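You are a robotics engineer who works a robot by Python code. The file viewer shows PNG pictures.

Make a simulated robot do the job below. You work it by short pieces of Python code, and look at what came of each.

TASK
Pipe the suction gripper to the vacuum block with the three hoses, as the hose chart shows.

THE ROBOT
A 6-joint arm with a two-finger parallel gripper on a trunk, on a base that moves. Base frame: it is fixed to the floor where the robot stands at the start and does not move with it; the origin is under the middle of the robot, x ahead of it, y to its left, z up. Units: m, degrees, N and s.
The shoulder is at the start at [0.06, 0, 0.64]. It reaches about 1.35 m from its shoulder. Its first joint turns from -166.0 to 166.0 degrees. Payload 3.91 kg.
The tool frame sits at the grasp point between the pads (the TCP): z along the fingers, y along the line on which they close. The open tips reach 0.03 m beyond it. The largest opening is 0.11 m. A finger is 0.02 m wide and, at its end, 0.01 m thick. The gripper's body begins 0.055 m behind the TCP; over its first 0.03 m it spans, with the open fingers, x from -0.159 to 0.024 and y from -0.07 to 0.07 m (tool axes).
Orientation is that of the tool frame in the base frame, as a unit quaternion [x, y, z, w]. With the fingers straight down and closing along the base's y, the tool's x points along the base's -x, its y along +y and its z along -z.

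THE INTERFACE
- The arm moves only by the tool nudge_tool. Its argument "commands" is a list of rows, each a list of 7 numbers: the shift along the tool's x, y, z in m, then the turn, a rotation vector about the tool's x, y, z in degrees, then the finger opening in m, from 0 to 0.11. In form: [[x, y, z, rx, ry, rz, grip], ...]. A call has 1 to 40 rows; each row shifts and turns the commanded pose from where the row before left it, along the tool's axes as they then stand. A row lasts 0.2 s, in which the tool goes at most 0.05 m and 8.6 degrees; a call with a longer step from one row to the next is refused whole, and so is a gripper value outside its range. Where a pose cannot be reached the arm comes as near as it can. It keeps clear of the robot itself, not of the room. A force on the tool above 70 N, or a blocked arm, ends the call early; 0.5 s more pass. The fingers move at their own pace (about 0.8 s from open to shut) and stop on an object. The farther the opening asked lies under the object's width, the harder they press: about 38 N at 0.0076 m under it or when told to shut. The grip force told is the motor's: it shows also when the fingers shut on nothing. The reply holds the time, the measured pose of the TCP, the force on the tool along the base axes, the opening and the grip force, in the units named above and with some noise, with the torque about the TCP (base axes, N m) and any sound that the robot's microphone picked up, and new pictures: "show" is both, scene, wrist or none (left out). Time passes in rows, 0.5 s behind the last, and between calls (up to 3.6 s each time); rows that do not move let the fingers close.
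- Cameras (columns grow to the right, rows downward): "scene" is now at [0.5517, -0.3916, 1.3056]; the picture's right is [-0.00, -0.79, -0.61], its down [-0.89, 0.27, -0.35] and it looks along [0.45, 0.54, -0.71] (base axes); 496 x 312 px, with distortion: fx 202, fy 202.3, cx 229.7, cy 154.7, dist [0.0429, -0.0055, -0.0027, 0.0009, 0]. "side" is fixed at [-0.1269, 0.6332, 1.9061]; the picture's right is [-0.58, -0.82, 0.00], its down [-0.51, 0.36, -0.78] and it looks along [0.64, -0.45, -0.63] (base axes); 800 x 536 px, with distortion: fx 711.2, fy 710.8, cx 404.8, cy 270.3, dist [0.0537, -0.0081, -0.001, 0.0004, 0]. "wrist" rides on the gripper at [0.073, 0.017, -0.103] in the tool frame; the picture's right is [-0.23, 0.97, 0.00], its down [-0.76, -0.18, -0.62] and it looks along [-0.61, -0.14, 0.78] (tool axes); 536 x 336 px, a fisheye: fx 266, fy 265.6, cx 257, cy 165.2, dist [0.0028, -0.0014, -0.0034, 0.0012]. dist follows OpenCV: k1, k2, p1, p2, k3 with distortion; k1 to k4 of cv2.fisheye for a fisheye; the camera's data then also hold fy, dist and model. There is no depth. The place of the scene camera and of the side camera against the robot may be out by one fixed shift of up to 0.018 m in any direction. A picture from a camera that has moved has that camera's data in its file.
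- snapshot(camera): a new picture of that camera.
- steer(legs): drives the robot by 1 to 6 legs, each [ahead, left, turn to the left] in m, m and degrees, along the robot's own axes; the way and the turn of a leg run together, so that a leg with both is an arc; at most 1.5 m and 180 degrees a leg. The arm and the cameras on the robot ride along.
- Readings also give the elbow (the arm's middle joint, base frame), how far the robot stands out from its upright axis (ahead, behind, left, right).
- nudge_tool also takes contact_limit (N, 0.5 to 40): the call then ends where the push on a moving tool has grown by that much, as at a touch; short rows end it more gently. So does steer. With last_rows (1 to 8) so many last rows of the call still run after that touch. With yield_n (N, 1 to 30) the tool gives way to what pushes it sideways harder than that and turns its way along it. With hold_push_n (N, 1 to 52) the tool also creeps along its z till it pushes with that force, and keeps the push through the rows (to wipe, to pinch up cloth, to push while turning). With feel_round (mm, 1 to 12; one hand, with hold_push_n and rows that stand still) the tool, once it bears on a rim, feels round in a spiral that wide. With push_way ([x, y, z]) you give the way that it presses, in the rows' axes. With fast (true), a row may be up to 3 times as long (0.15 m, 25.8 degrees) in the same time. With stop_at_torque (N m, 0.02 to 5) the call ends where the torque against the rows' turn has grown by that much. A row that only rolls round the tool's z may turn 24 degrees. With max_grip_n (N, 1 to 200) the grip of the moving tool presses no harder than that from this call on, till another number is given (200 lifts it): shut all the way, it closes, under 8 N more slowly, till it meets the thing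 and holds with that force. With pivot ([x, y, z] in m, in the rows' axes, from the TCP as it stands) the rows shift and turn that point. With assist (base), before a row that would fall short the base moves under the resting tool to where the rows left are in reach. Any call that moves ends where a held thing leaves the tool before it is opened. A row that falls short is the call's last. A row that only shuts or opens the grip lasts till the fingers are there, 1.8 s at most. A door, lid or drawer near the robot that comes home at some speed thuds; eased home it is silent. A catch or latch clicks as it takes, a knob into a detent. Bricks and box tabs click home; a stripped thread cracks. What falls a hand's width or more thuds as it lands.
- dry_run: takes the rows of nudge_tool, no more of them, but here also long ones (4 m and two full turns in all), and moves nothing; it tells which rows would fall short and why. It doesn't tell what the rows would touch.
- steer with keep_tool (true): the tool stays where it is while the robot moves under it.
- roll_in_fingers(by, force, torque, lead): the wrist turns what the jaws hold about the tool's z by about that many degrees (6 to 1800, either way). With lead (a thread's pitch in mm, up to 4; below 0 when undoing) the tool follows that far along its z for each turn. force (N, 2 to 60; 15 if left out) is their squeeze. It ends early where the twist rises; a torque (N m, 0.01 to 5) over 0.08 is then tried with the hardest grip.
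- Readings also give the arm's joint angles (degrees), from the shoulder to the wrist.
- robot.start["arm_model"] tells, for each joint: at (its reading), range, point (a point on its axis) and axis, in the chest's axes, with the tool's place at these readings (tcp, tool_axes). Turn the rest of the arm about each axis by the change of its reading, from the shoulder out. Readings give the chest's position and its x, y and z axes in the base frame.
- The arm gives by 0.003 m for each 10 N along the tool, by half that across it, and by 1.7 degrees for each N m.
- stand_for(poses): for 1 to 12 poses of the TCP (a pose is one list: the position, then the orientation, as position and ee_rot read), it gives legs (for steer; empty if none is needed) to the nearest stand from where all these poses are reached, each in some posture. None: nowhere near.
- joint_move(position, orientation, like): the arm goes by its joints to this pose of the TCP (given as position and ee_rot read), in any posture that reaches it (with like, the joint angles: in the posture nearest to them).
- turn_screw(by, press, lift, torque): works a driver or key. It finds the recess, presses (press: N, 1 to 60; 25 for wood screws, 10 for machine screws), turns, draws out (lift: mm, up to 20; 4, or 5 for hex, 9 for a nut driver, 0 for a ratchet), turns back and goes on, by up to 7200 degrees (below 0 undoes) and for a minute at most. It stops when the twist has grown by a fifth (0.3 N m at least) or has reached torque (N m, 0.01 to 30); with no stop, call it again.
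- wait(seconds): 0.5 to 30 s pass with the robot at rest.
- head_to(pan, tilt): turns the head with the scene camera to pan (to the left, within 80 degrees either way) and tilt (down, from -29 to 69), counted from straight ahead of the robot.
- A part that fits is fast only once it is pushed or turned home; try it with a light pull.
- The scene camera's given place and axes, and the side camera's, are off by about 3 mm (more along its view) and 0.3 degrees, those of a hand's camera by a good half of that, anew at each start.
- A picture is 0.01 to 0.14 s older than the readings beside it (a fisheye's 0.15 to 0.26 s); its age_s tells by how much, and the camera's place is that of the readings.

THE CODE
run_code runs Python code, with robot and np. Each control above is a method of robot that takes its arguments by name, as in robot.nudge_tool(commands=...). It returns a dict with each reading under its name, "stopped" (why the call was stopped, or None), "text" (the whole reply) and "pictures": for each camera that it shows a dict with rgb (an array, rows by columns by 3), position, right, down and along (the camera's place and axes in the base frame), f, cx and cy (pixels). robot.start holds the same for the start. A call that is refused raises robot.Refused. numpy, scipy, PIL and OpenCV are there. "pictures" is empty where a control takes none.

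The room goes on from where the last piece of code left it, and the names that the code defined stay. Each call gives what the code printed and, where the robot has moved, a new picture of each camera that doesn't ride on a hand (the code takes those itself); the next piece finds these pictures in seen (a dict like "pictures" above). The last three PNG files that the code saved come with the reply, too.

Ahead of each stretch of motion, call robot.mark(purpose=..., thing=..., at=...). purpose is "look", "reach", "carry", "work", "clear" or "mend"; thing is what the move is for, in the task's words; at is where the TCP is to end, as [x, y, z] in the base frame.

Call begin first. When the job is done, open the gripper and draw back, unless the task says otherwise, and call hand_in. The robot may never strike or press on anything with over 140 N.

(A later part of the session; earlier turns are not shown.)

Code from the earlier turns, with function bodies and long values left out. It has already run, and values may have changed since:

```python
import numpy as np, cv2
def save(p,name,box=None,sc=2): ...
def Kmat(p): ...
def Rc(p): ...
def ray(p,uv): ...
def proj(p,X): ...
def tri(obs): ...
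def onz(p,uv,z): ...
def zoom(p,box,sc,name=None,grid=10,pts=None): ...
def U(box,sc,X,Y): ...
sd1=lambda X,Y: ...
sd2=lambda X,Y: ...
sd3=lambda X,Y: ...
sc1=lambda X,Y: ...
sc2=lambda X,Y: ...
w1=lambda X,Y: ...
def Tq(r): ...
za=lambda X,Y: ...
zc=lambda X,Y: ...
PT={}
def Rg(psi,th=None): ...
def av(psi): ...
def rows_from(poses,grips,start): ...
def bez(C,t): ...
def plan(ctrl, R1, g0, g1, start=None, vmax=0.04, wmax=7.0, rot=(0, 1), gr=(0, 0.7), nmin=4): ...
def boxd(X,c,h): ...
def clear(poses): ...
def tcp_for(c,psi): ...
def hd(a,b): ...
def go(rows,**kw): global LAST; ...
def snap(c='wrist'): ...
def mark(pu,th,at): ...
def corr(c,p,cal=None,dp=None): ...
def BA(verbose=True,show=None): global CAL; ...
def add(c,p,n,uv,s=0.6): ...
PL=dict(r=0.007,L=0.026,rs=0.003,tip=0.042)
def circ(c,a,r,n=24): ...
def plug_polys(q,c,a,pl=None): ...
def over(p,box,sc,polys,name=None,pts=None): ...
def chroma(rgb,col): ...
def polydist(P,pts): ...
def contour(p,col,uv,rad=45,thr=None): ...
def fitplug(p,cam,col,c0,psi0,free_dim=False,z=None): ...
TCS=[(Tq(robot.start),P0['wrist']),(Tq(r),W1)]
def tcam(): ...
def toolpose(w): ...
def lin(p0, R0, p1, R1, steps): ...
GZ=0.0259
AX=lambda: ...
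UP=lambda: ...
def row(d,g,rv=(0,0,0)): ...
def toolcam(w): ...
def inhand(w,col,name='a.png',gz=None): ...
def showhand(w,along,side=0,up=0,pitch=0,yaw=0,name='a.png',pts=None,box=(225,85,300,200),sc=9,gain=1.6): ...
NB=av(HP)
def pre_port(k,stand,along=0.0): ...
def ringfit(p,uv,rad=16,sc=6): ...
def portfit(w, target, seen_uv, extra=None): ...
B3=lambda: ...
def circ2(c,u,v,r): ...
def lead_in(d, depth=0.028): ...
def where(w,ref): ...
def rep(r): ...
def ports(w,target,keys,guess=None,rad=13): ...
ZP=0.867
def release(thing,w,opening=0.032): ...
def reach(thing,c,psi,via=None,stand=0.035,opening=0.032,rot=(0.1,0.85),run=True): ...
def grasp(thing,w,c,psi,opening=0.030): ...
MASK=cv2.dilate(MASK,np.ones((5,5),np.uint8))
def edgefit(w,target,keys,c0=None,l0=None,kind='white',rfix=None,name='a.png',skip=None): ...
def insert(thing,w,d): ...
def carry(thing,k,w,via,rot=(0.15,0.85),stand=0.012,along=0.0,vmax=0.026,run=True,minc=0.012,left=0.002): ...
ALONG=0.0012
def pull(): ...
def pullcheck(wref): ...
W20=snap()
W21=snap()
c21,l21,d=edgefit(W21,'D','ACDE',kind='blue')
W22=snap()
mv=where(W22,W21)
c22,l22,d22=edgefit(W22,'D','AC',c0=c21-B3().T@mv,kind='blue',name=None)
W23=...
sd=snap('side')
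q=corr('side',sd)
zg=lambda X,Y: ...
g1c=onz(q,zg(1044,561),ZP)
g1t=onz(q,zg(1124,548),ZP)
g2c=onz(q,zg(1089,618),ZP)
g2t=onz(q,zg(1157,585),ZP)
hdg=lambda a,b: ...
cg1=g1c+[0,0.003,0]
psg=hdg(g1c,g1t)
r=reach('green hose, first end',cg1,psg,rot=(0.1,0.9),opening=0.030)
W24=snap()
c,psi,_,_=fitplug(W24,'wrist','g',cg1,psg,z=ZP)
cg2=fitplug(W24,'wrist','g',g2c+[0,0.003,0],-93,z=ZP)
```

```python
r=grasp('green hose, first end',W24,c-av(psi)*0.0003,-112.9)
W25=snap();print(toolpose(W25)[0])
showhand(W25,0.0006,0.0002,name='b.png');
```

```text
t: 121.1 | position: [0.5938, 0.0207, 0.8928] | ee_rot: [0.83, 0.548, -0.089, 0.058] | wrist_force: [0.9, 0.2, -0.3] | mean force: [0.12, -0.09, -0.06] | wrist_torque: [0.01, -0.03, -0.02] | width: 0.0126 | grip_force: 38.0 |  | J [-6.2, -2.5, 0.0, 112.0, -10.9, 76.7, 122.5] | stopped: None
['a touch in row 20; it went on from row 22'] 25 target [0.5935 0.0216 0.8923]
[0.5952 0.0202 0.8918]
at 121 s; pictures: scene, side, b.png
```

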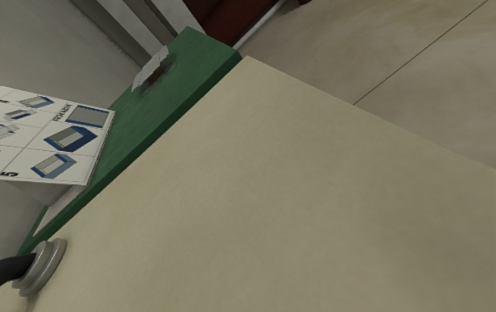

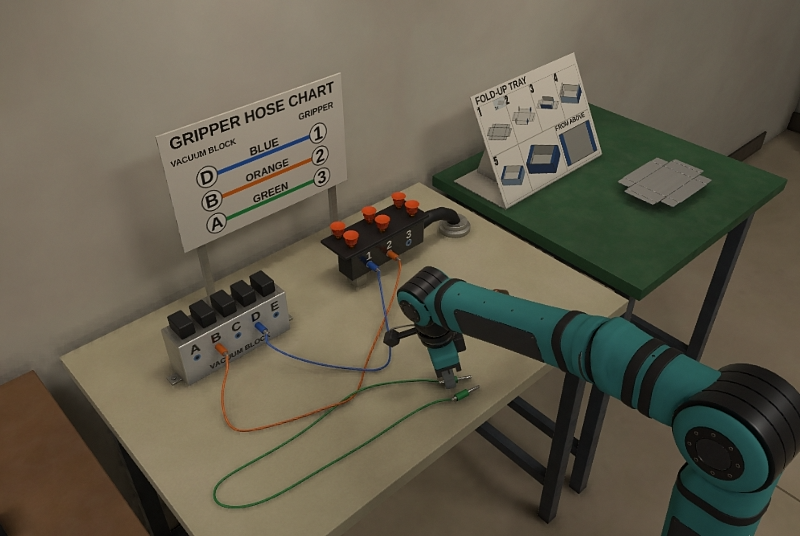

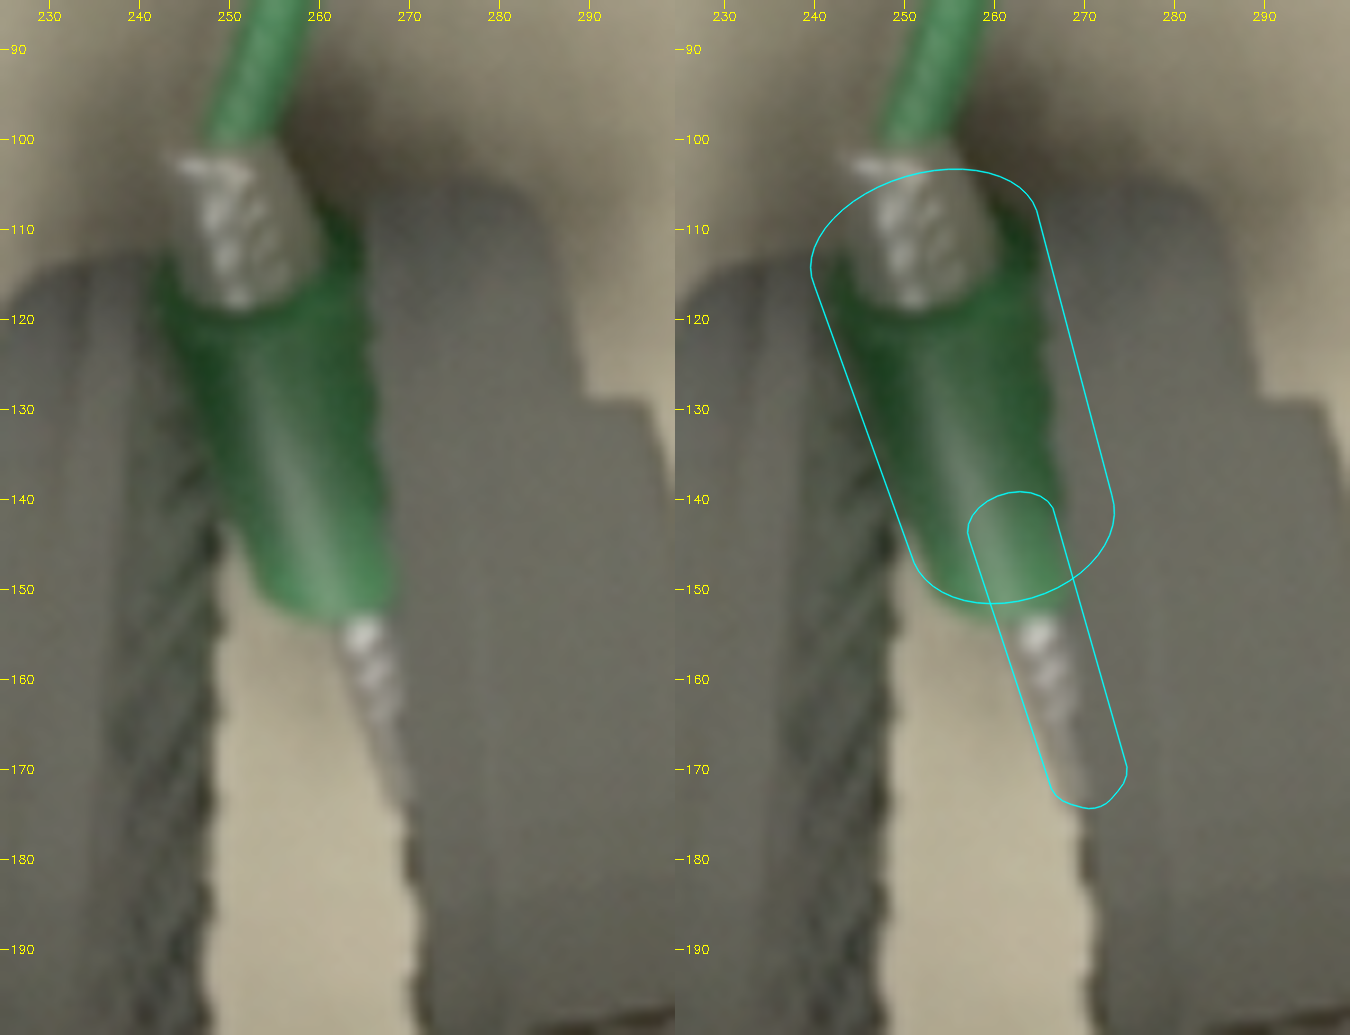

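```python
ALONG=0.0031;tip=np.array([0,0.0002,GZ])+AX()*(PL['tip']+ALONG)
via=lambda p0,pp:[p0+[0.01,0,0.12],np.array([0.76,0.08,1.04]),np.array([0.74,0.36,1.04]),pp-NB*0.06+[0,0.005,0.01]]
poses=carry('', 'A',W25,via,rot=(0.08,0.8),along=ALONG,run=False)
print(np.array([p+R@np.array([0,0,GZ]) for p,R in poses])[::2])
r=carry('green hose, first end, to port A','A',W25,via,rot=(0.08,0.8),along=ALONG)
W26=snap();TCS.append((Tq(r),W26))
zoom(W26,(0,0,536,336),2.5,'c.png',grid=50,pts=proj(corr('wrist',W26),[PT[k] for k in 'ABCDE']))
showhand(W26,ALONG,0.0002,name='b.png')
c26,l26,d=edgefit(W26,'A','ACE',kind='blue')
```

```text
29 {'vb': (0.03, 0), 'gr': (0.148, 0), 'chart': (0.128, 0)} every row is in reach
[[0.5937 0.0153 0.8727]
 [0.6019 0.0183 0.9026]
 [0.6274 0.0354 0.9417]
 [0.6557 0.0644 0.966 ]
 [0.6772 0.094  0.9784]
 [0.6946 0.1244 0.9855]
 [0.7095 0.1557 0.9891]
 [0.7224 0.1882 0.9902]
 [0.7338 0.2218 0.9888]
 [0.7443 0.2571 0.9849]
 [0.7546 0.2951 0.9777]
 [0.7672 0.3389 0.9642]
 [0.7865 0.3795 0.9422]
 [0.8113 0.3955 0.9245]
 [0.8255 0.3972 0.9202]]
29 {'vb': (0.03, 0), 'gr': (0.148, 0), 'chart': (0.128, 0)} every row is in reach
t: 127.9 | position: [0.8195, 0.3957, 0.9454] | ee_rot: [-0.061, 0.993, 0.005, 0.104] | wrist_force: [-0.2, 0.0, -0.4] | wrist_torque: [0.01, 0.0, 0.0] | width: 0.0125 | grip_force: 37.6 |  | J [-28.7, 21.7, 0.0, 75.5, -4.8, 71.5, 22.9] | stopped: None
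n {'A': 13, 'C': 48, 'E': 47} rms mm 0.124 r 0.00692 yaw,roll [-0.0396 -0.1483] sd [0.0004 0.0002 0.0003] base [0.883  0.4036 0.9184]
port - tip (along, left, up) [ 0.0128 -0.0015 -0.0008] row dir [-0.0026  1.     -0.0002]
at 128 s; pictures: scene, side, c.png, b.png, a.png
```

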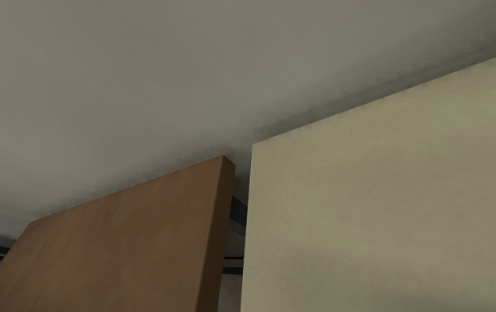

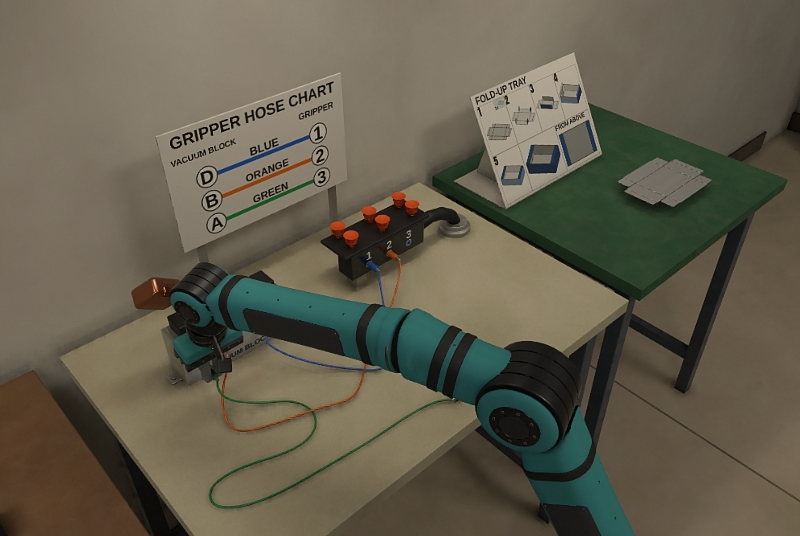

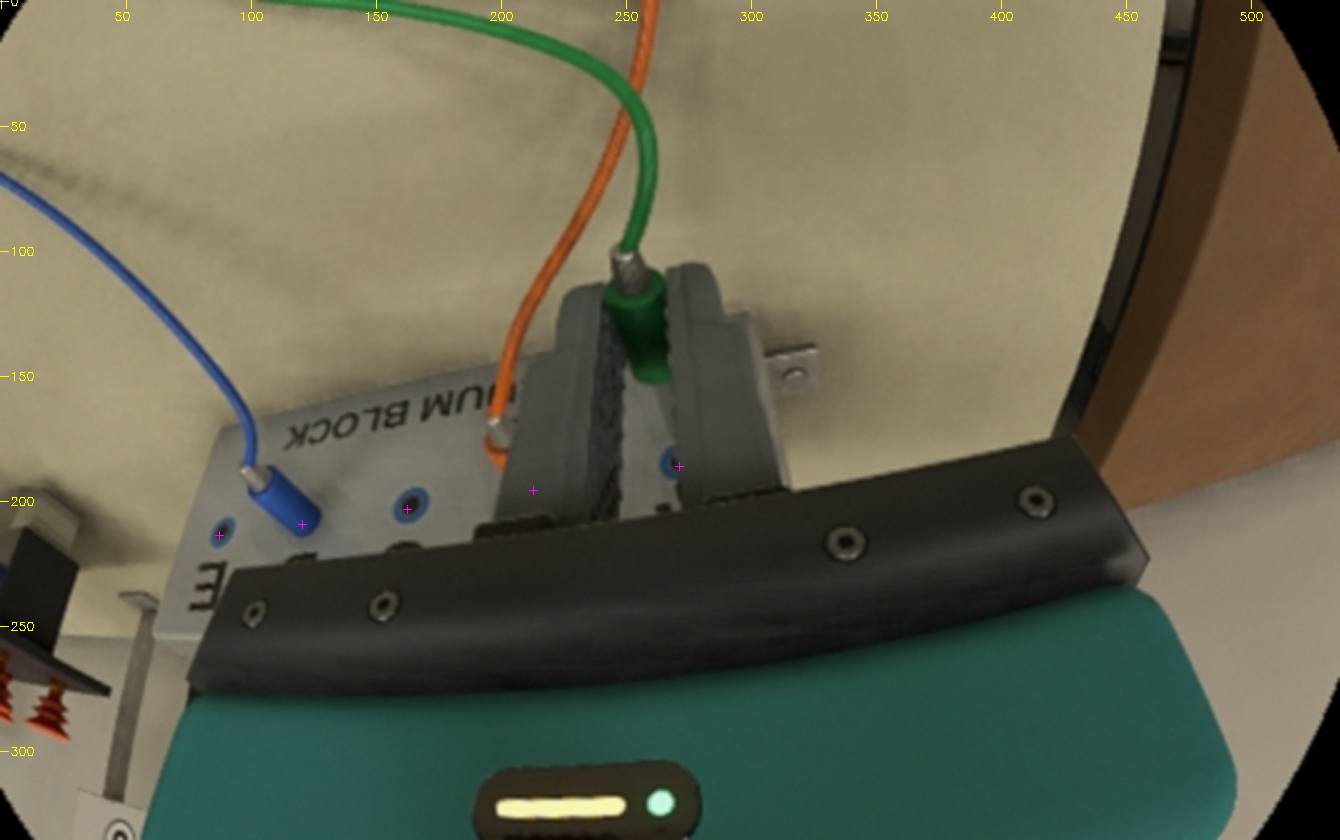

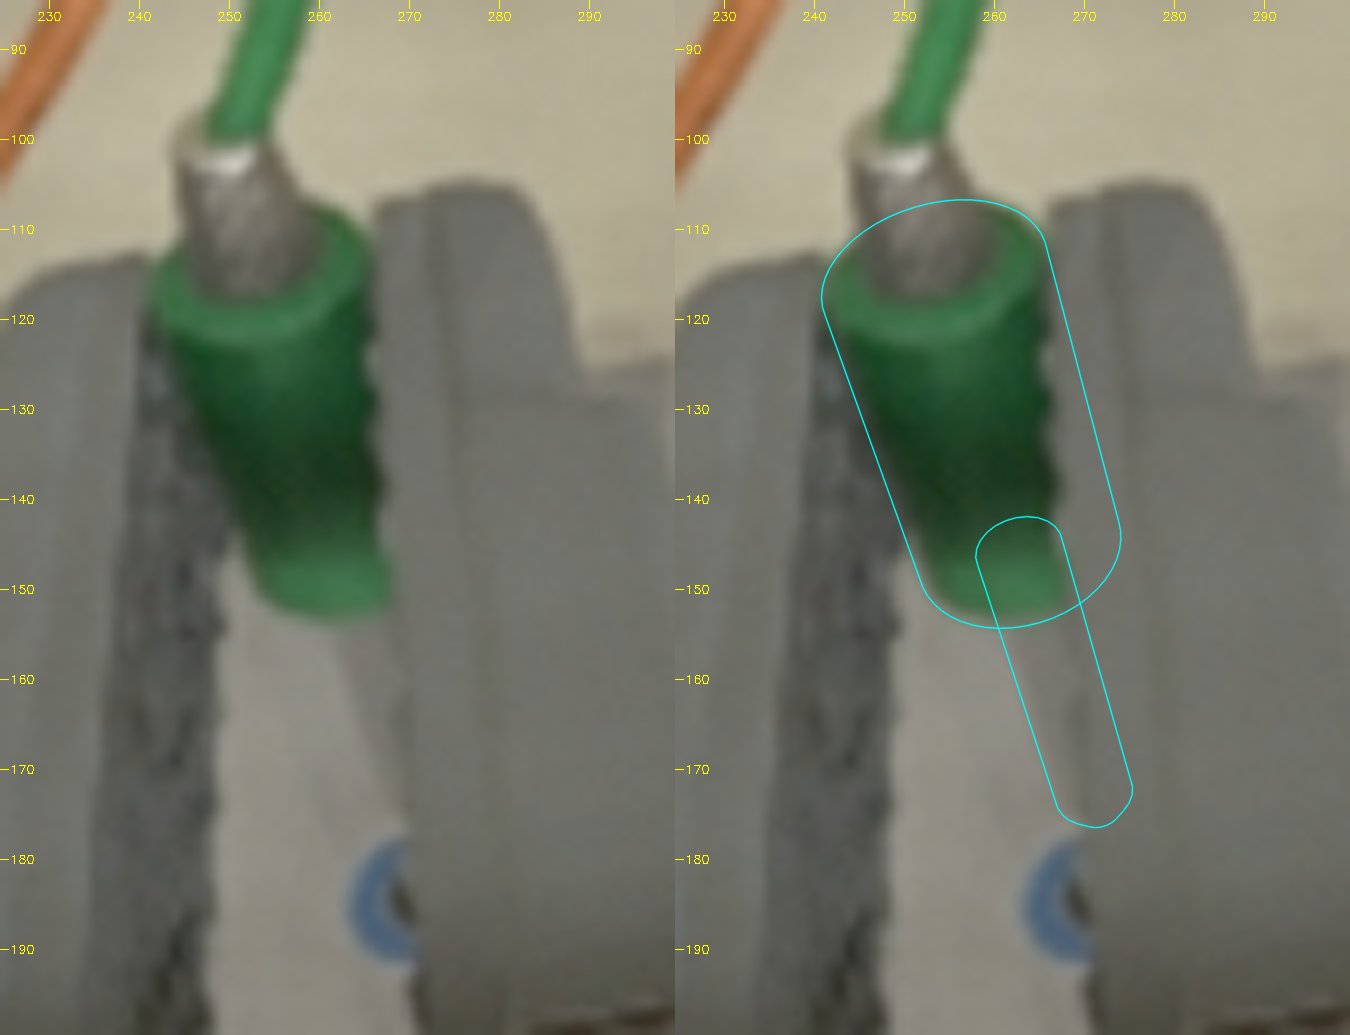

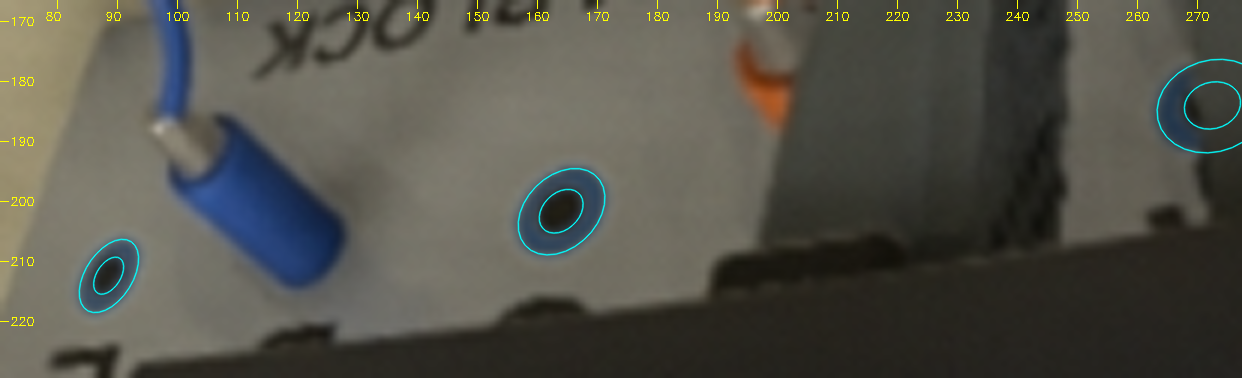

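```python
r=insert('green hose, first end, into port A',W26,d+[0,0.0002,0])
W27=snap();mv=where(W27,W26);print('moved',mv)
c27,l27,d27=edgefit(W27,'A','CE',c0=c26-B3().T@mv,kind='blue',name=None)
if r.get('heard') and d27[0]<-0.0283:
    W28,ok=pullcheck(W27)
zoom(snap(),(0,0,536,336),2.5,'c.png',grid=50)
sd=snap('side');zoom(sd,(190,240,510,520),4,'a.png',grid=20)
```

```text
t: 134.4 | position: [0.862, 0.4007, 0.946] | ee_rot: [-0.059, 0.994, 0.003, 0.096] | wrist_force: [-5.9, -1.0, -1.0] | wrist_torque: [-0.03, 0.13, 0.0] | width: 0.0125 | grip_force: 37.7 |  | J [-27.5, 26.4, 0.0, 68.3, -4.4, 74.8, 21.4] | stopped: stopped in row 30: the force on the tool changed by as much as was asked; the commanded pose now lies on the row's line, as far along as the tool got
  >> heard: snap
stopped in row 30: the force on the tool changed by as much as was asked; the commanded pose now lies on the row's line, as far along as the tool got
  force along/left/up [-6.  -0.3 -1. ] ['heard', 'stopped in row 30'] {}
moved [ 0.0432 -0.0023 -0.    ]
n {'C': 48, 'E': 45} rms mm 0.215 r 0.00697 yaw,roll [ 0.1255 -0.0856] sd [0.0008 0.0005 0.0007] base [0.8833 0.4029 0.9191]
port - tip (along, left, up) [-0.0302  0.0001 -0.0004] row dir [-0.0062  1.      0.0048]
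t: 135.7 | position: [0.8614, 0.4, 0.9455] | ee_rot: [-0.061, 0.993, 0.004, 0.106] | wrist_force: [5.5, 2.4, -2.5] | mean force: [5.03, 1.97, -2.98] | wrist_torque: [0.06, -0.04, 0.06] | width: 0.0125 | grip_force: 38.3 |  | J [-27.6, 25.8, 0.0, 69.3, -4.6, 73.3, 21.4] | stopped: None
  force along/left/up [ 5.2  1.3 -3. ] [] {}
pull 5.2 N, label shift px 1 moved [-0.0005 -0.0007  0.0006] holds
at 136 s; pictures: scene, side, c.png, a.png
```

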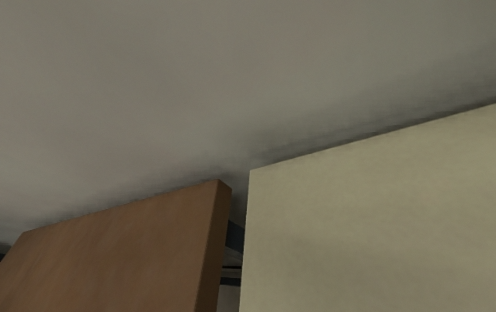

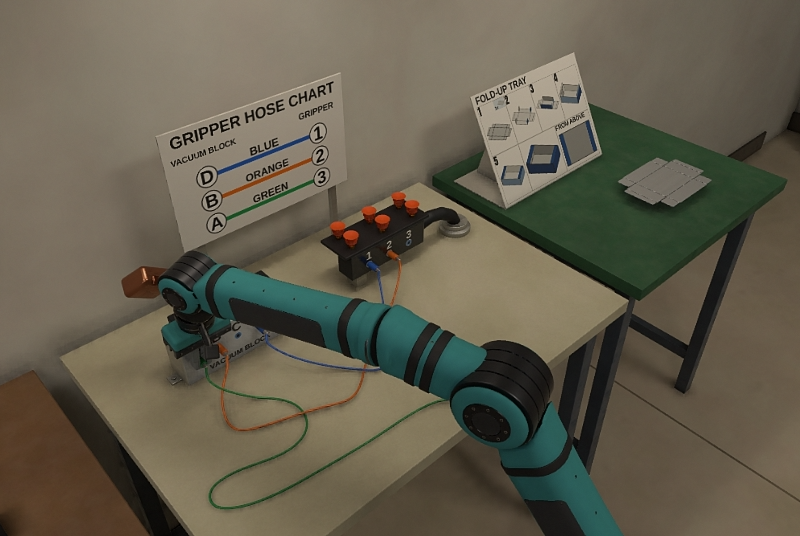

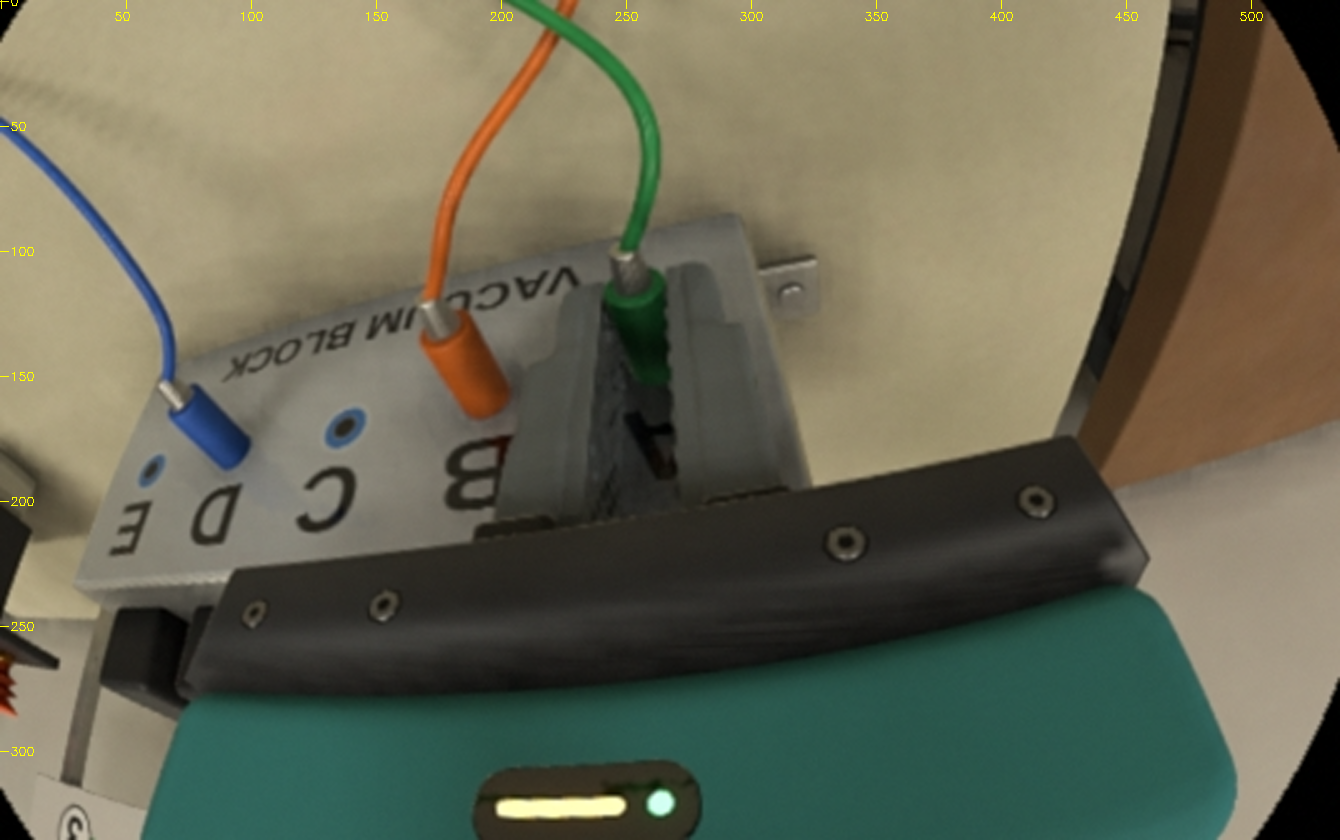

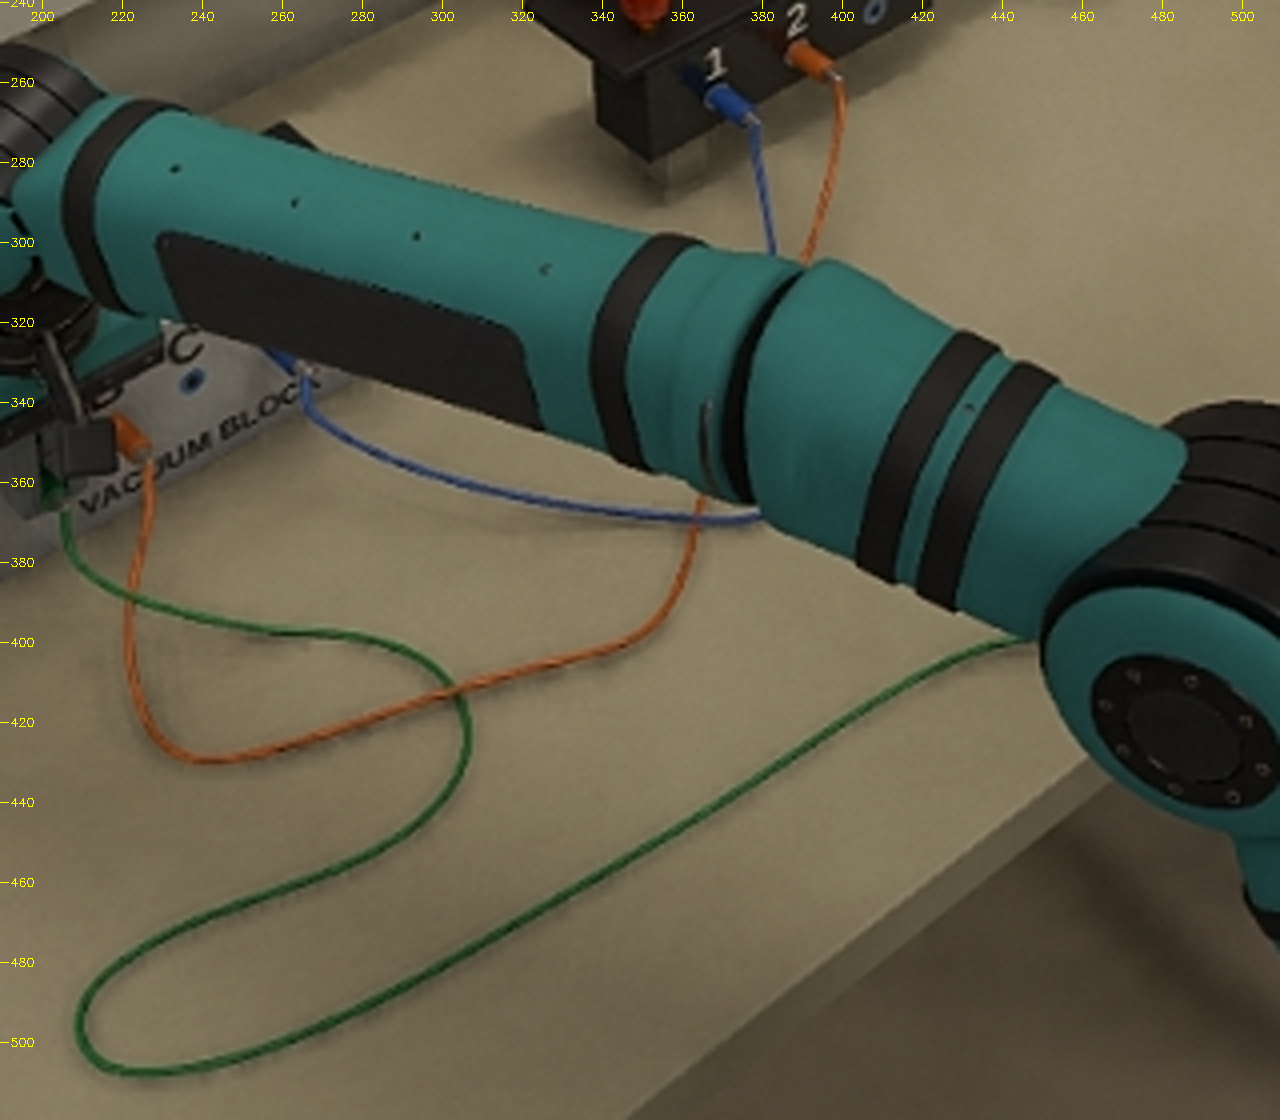

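```python
r=release('green hose, first end',W28,opening=0.030)
r=reach('green hose, second end',cg2[0],-93.3,rot=(0.1,0.9),opening=0.030)
W29=snap();TCS.append((Tq(r),W29))
c,psi,_,_=fitplug(W29,'wrist','g',cg2[0],-93,z=ZP);print(c,psi)
over(W29,(130,20,400,220),5,plug_polys(corr('wrist',W29),c,av(psi)),'a.png')
```

```text
t: 137.9 | position: [0.8509, 0.3983, 0.9761] | ee_rot: [-0.06, 0.993, 0.004, 0.104] | wrist_force: [0.0, -0.4, 0.4] | wrist_torque: [0.03, 0.0, 0.0] | width: 0.0296 | grip_force: 0.1 |  | J [-27.9, 24.9, 0.0, 67.5, -4.6, 76.3, 21.5] | stopped: None
21 {'vb': (0.062, 5), 'gr': (0.172, 0), 'chart': (0.11, 0)} every row is in reach
t: 143.2 | position: [0.5491, 0.0232, 0.9244] | ee_rot: [0.723, 0.683, -0.074, 0.074] | wrist_force: [0.1, 0.4, -0.3] | wrist_torque: [-0.02, -0.01, 0.0] | width: 0.0296 | grip_force: 0.1 |  | J [-7.8, -9.0, 0.0, 114.9, -12.2, 76.2, 104.2] | stopped: None
[0.5493 0.0192 0.867 ] -93.09364553363761
at 143 s; pictures: scene, side, a.png
```

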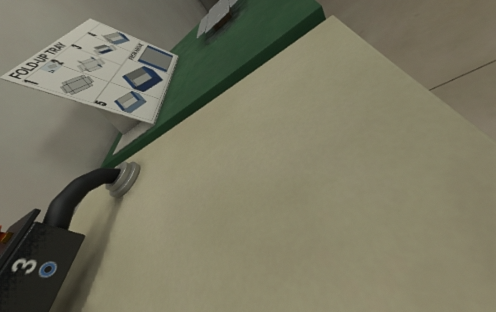

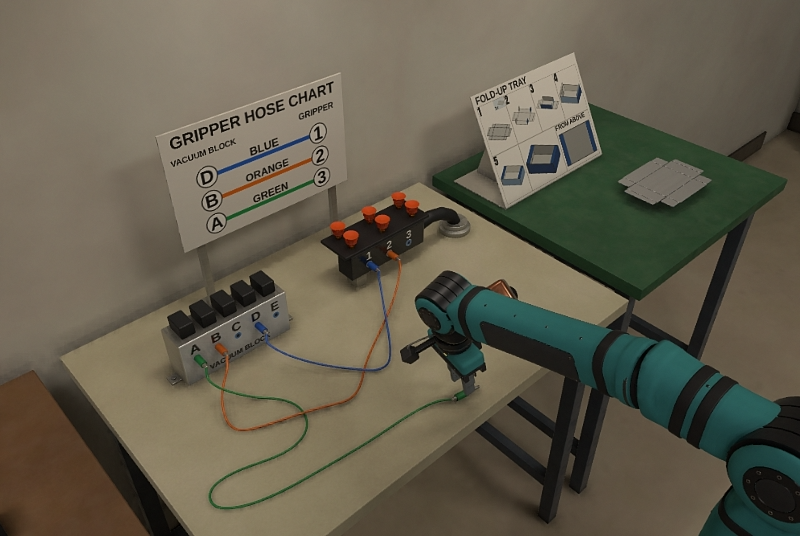

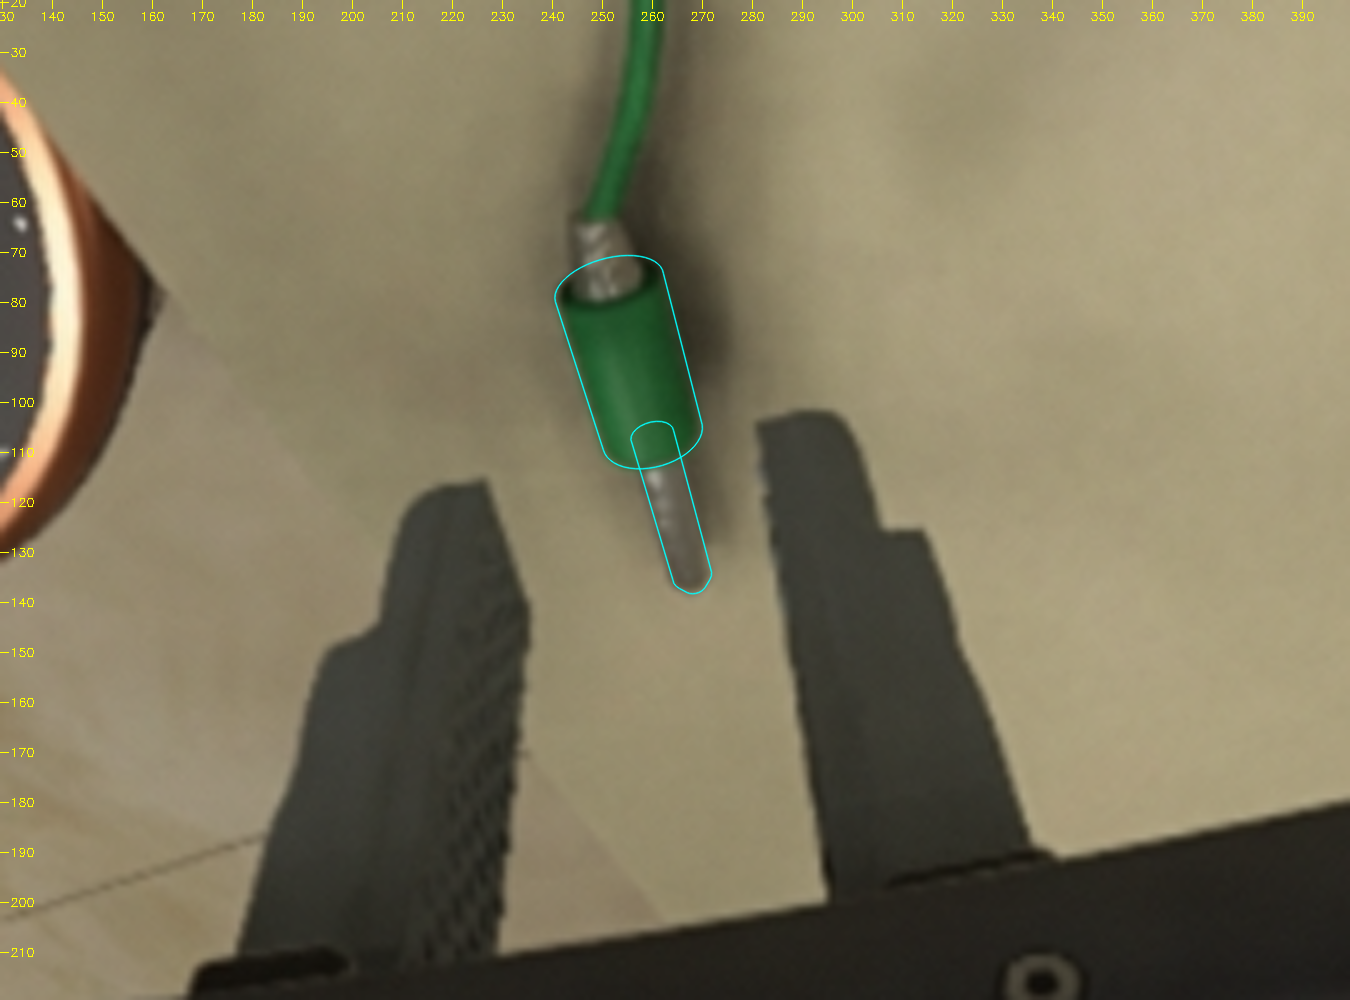

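```python
r=grasp('green hose, second end',W29,c+av(psi)*0.0005,psi)
W30=snap();print(toolpose(W30)[0])
showhand(W30,0.0012,0.0002,name='b.png');
```

```text
t: 148.3 | position: [0.5505, 0.0232, 0.8925] | ee_rot: [0.722, 0.683, -0.077, 0.072] | wrist_force: [-0.6, 1.2, 0.0] | mean force: [-0.13, 0.2, 0.19] | wrist_torque: [0.0, 0.02, 0.0] | width: 0.012 | grip_force: 37.7 |  | J [-7.7, -7.9, 0.0, 117.4, -12.3, 73.3, 104.8] | stopped: None
['a touch in row 18; it went on from row 22'] 25 target [0.5496 0.0246 0.8923]
[0.5501 0.023  0.8929]
at 148 s; pictures: scene, side, b.png
```

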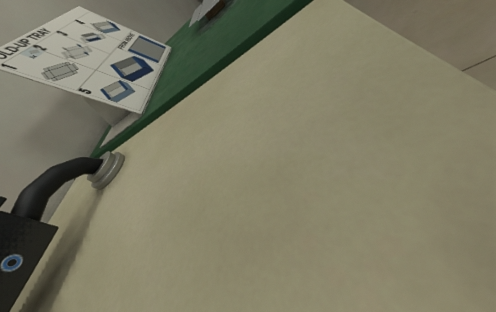

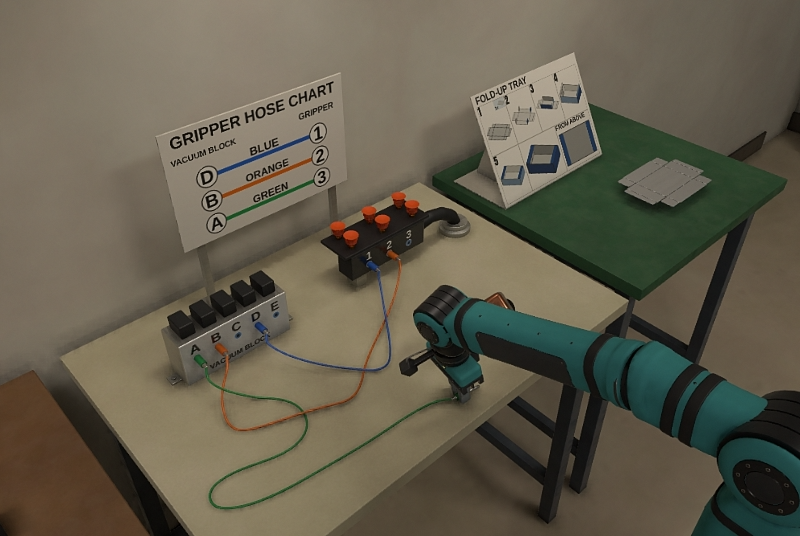

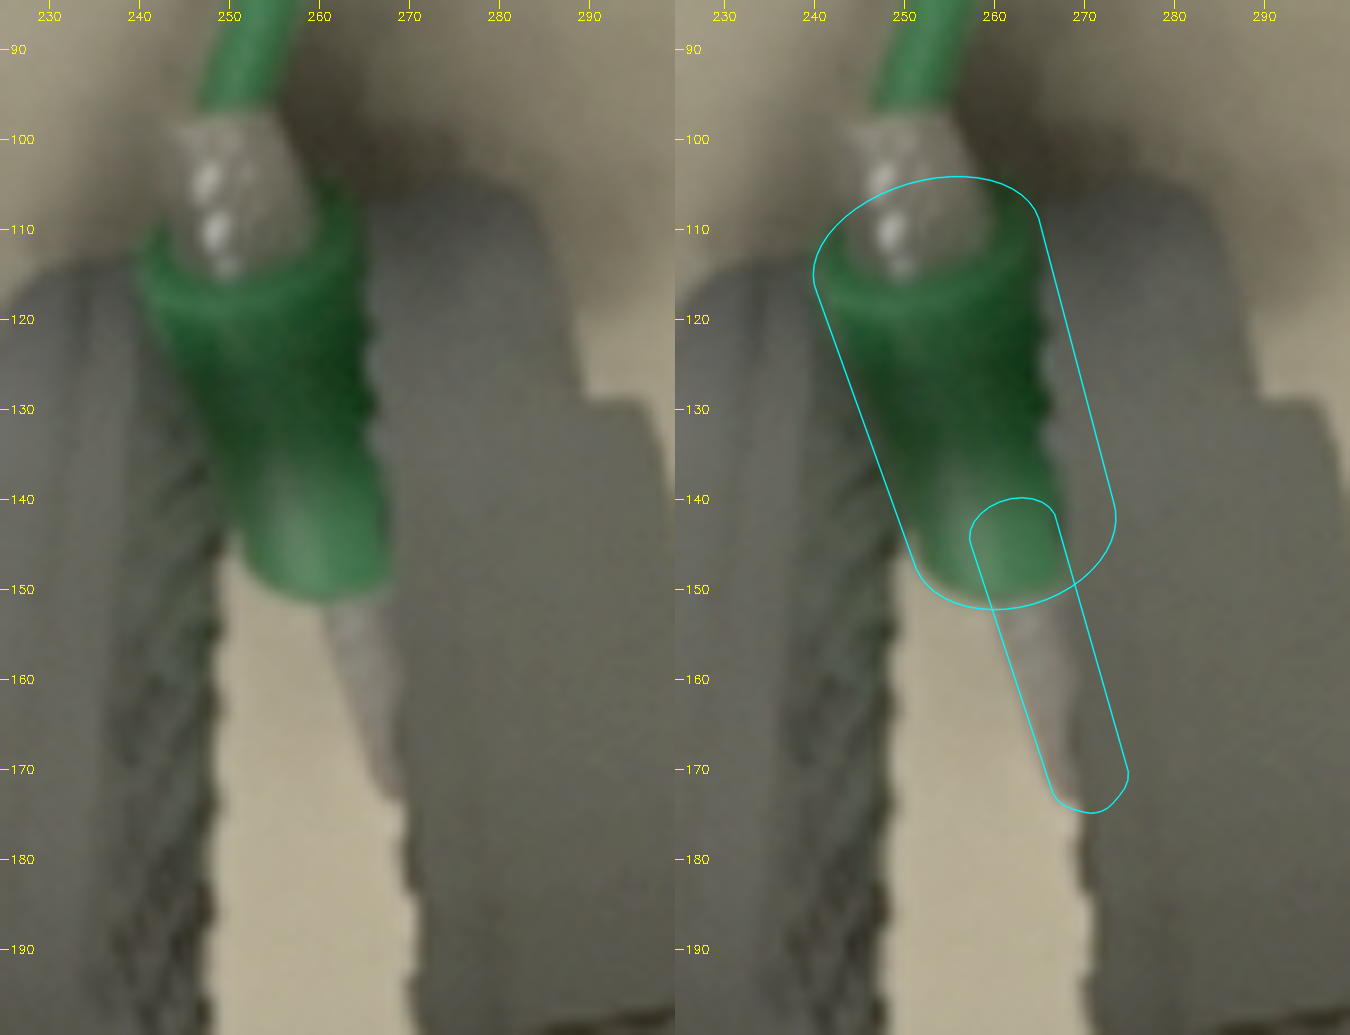

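```python
ALONG=0.0009;tip=np.array([0,0.0001,GZ])+AX()*(PL['tip']+ALONG)
r=carry('green hose, second end, to port 3','3',W30,lambda p0,pp:[p0+[0.0,-0.02,0.09],np.array([0.66,-0.15,1.0]),pp-NB*0.09+[0,0,0.01]],rot=(0.08,0.8),along=ALONG,left=0.003)
W31=snap();TCS.append((Tq(r),W31))
zoom(W31,(0,0,536,336),2.5,'c.png',grid=50,pts=proj(corr('wrist',W31),[PT[k] for k in '123']))
showhand(W31,ALONG,0.0001,name='b.png')
M0=MASK.copy()
def maskplugs(w,keys):
    M=M0.copy();q=corr('wrist',w)
    for k in keys:
        P=plug_polys(q,PT[k]-NB*0.0125,NB,dict(PL,r=0.0062))[0];cv2.fillPoly(M,[np.round(P).astype(np.int32)],1)
    return M
MASK=maskplugs(W31,'12')
c31,l31,d=edgefit(W31,'3','123',rfix=0.00876)
```

```text
26 {'vb': (0.264, 0), 'gr': (0.023, 0), 'chart': (0.072, 0)} every row is in reach
t: 154.6 | position: [0.8911, -0.1458, 0.9438] | ee_rot: [-0.06, 0.992, 0.01, 0.107] | wrist_force: [-0.5, -1.4, 0.8] | wrist_torque: [-0.03, 0.0, 0.01] | width: 0.012 | grip_force: 38.1 |  | J [11.0, 20.3, 0.0, 77.8, 4.4, 70.1, -19.0] | stopped: None
n {'1': 32, '2': 32, '3': 20} rms mm 0.135 r 0.00869 yaw,roll [0.0467 0.001 ] sd [0.0003 0.0001 0.0002] base [ 0.9502 -0.1427  0.9196]
port - tip (along, left, up) [ 0.0095 -0.0044  0.0004] row dir [-0.002   1.     -0.0066]
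at 155 s; pictures: scene, side, c.png, b.png, a.png
```

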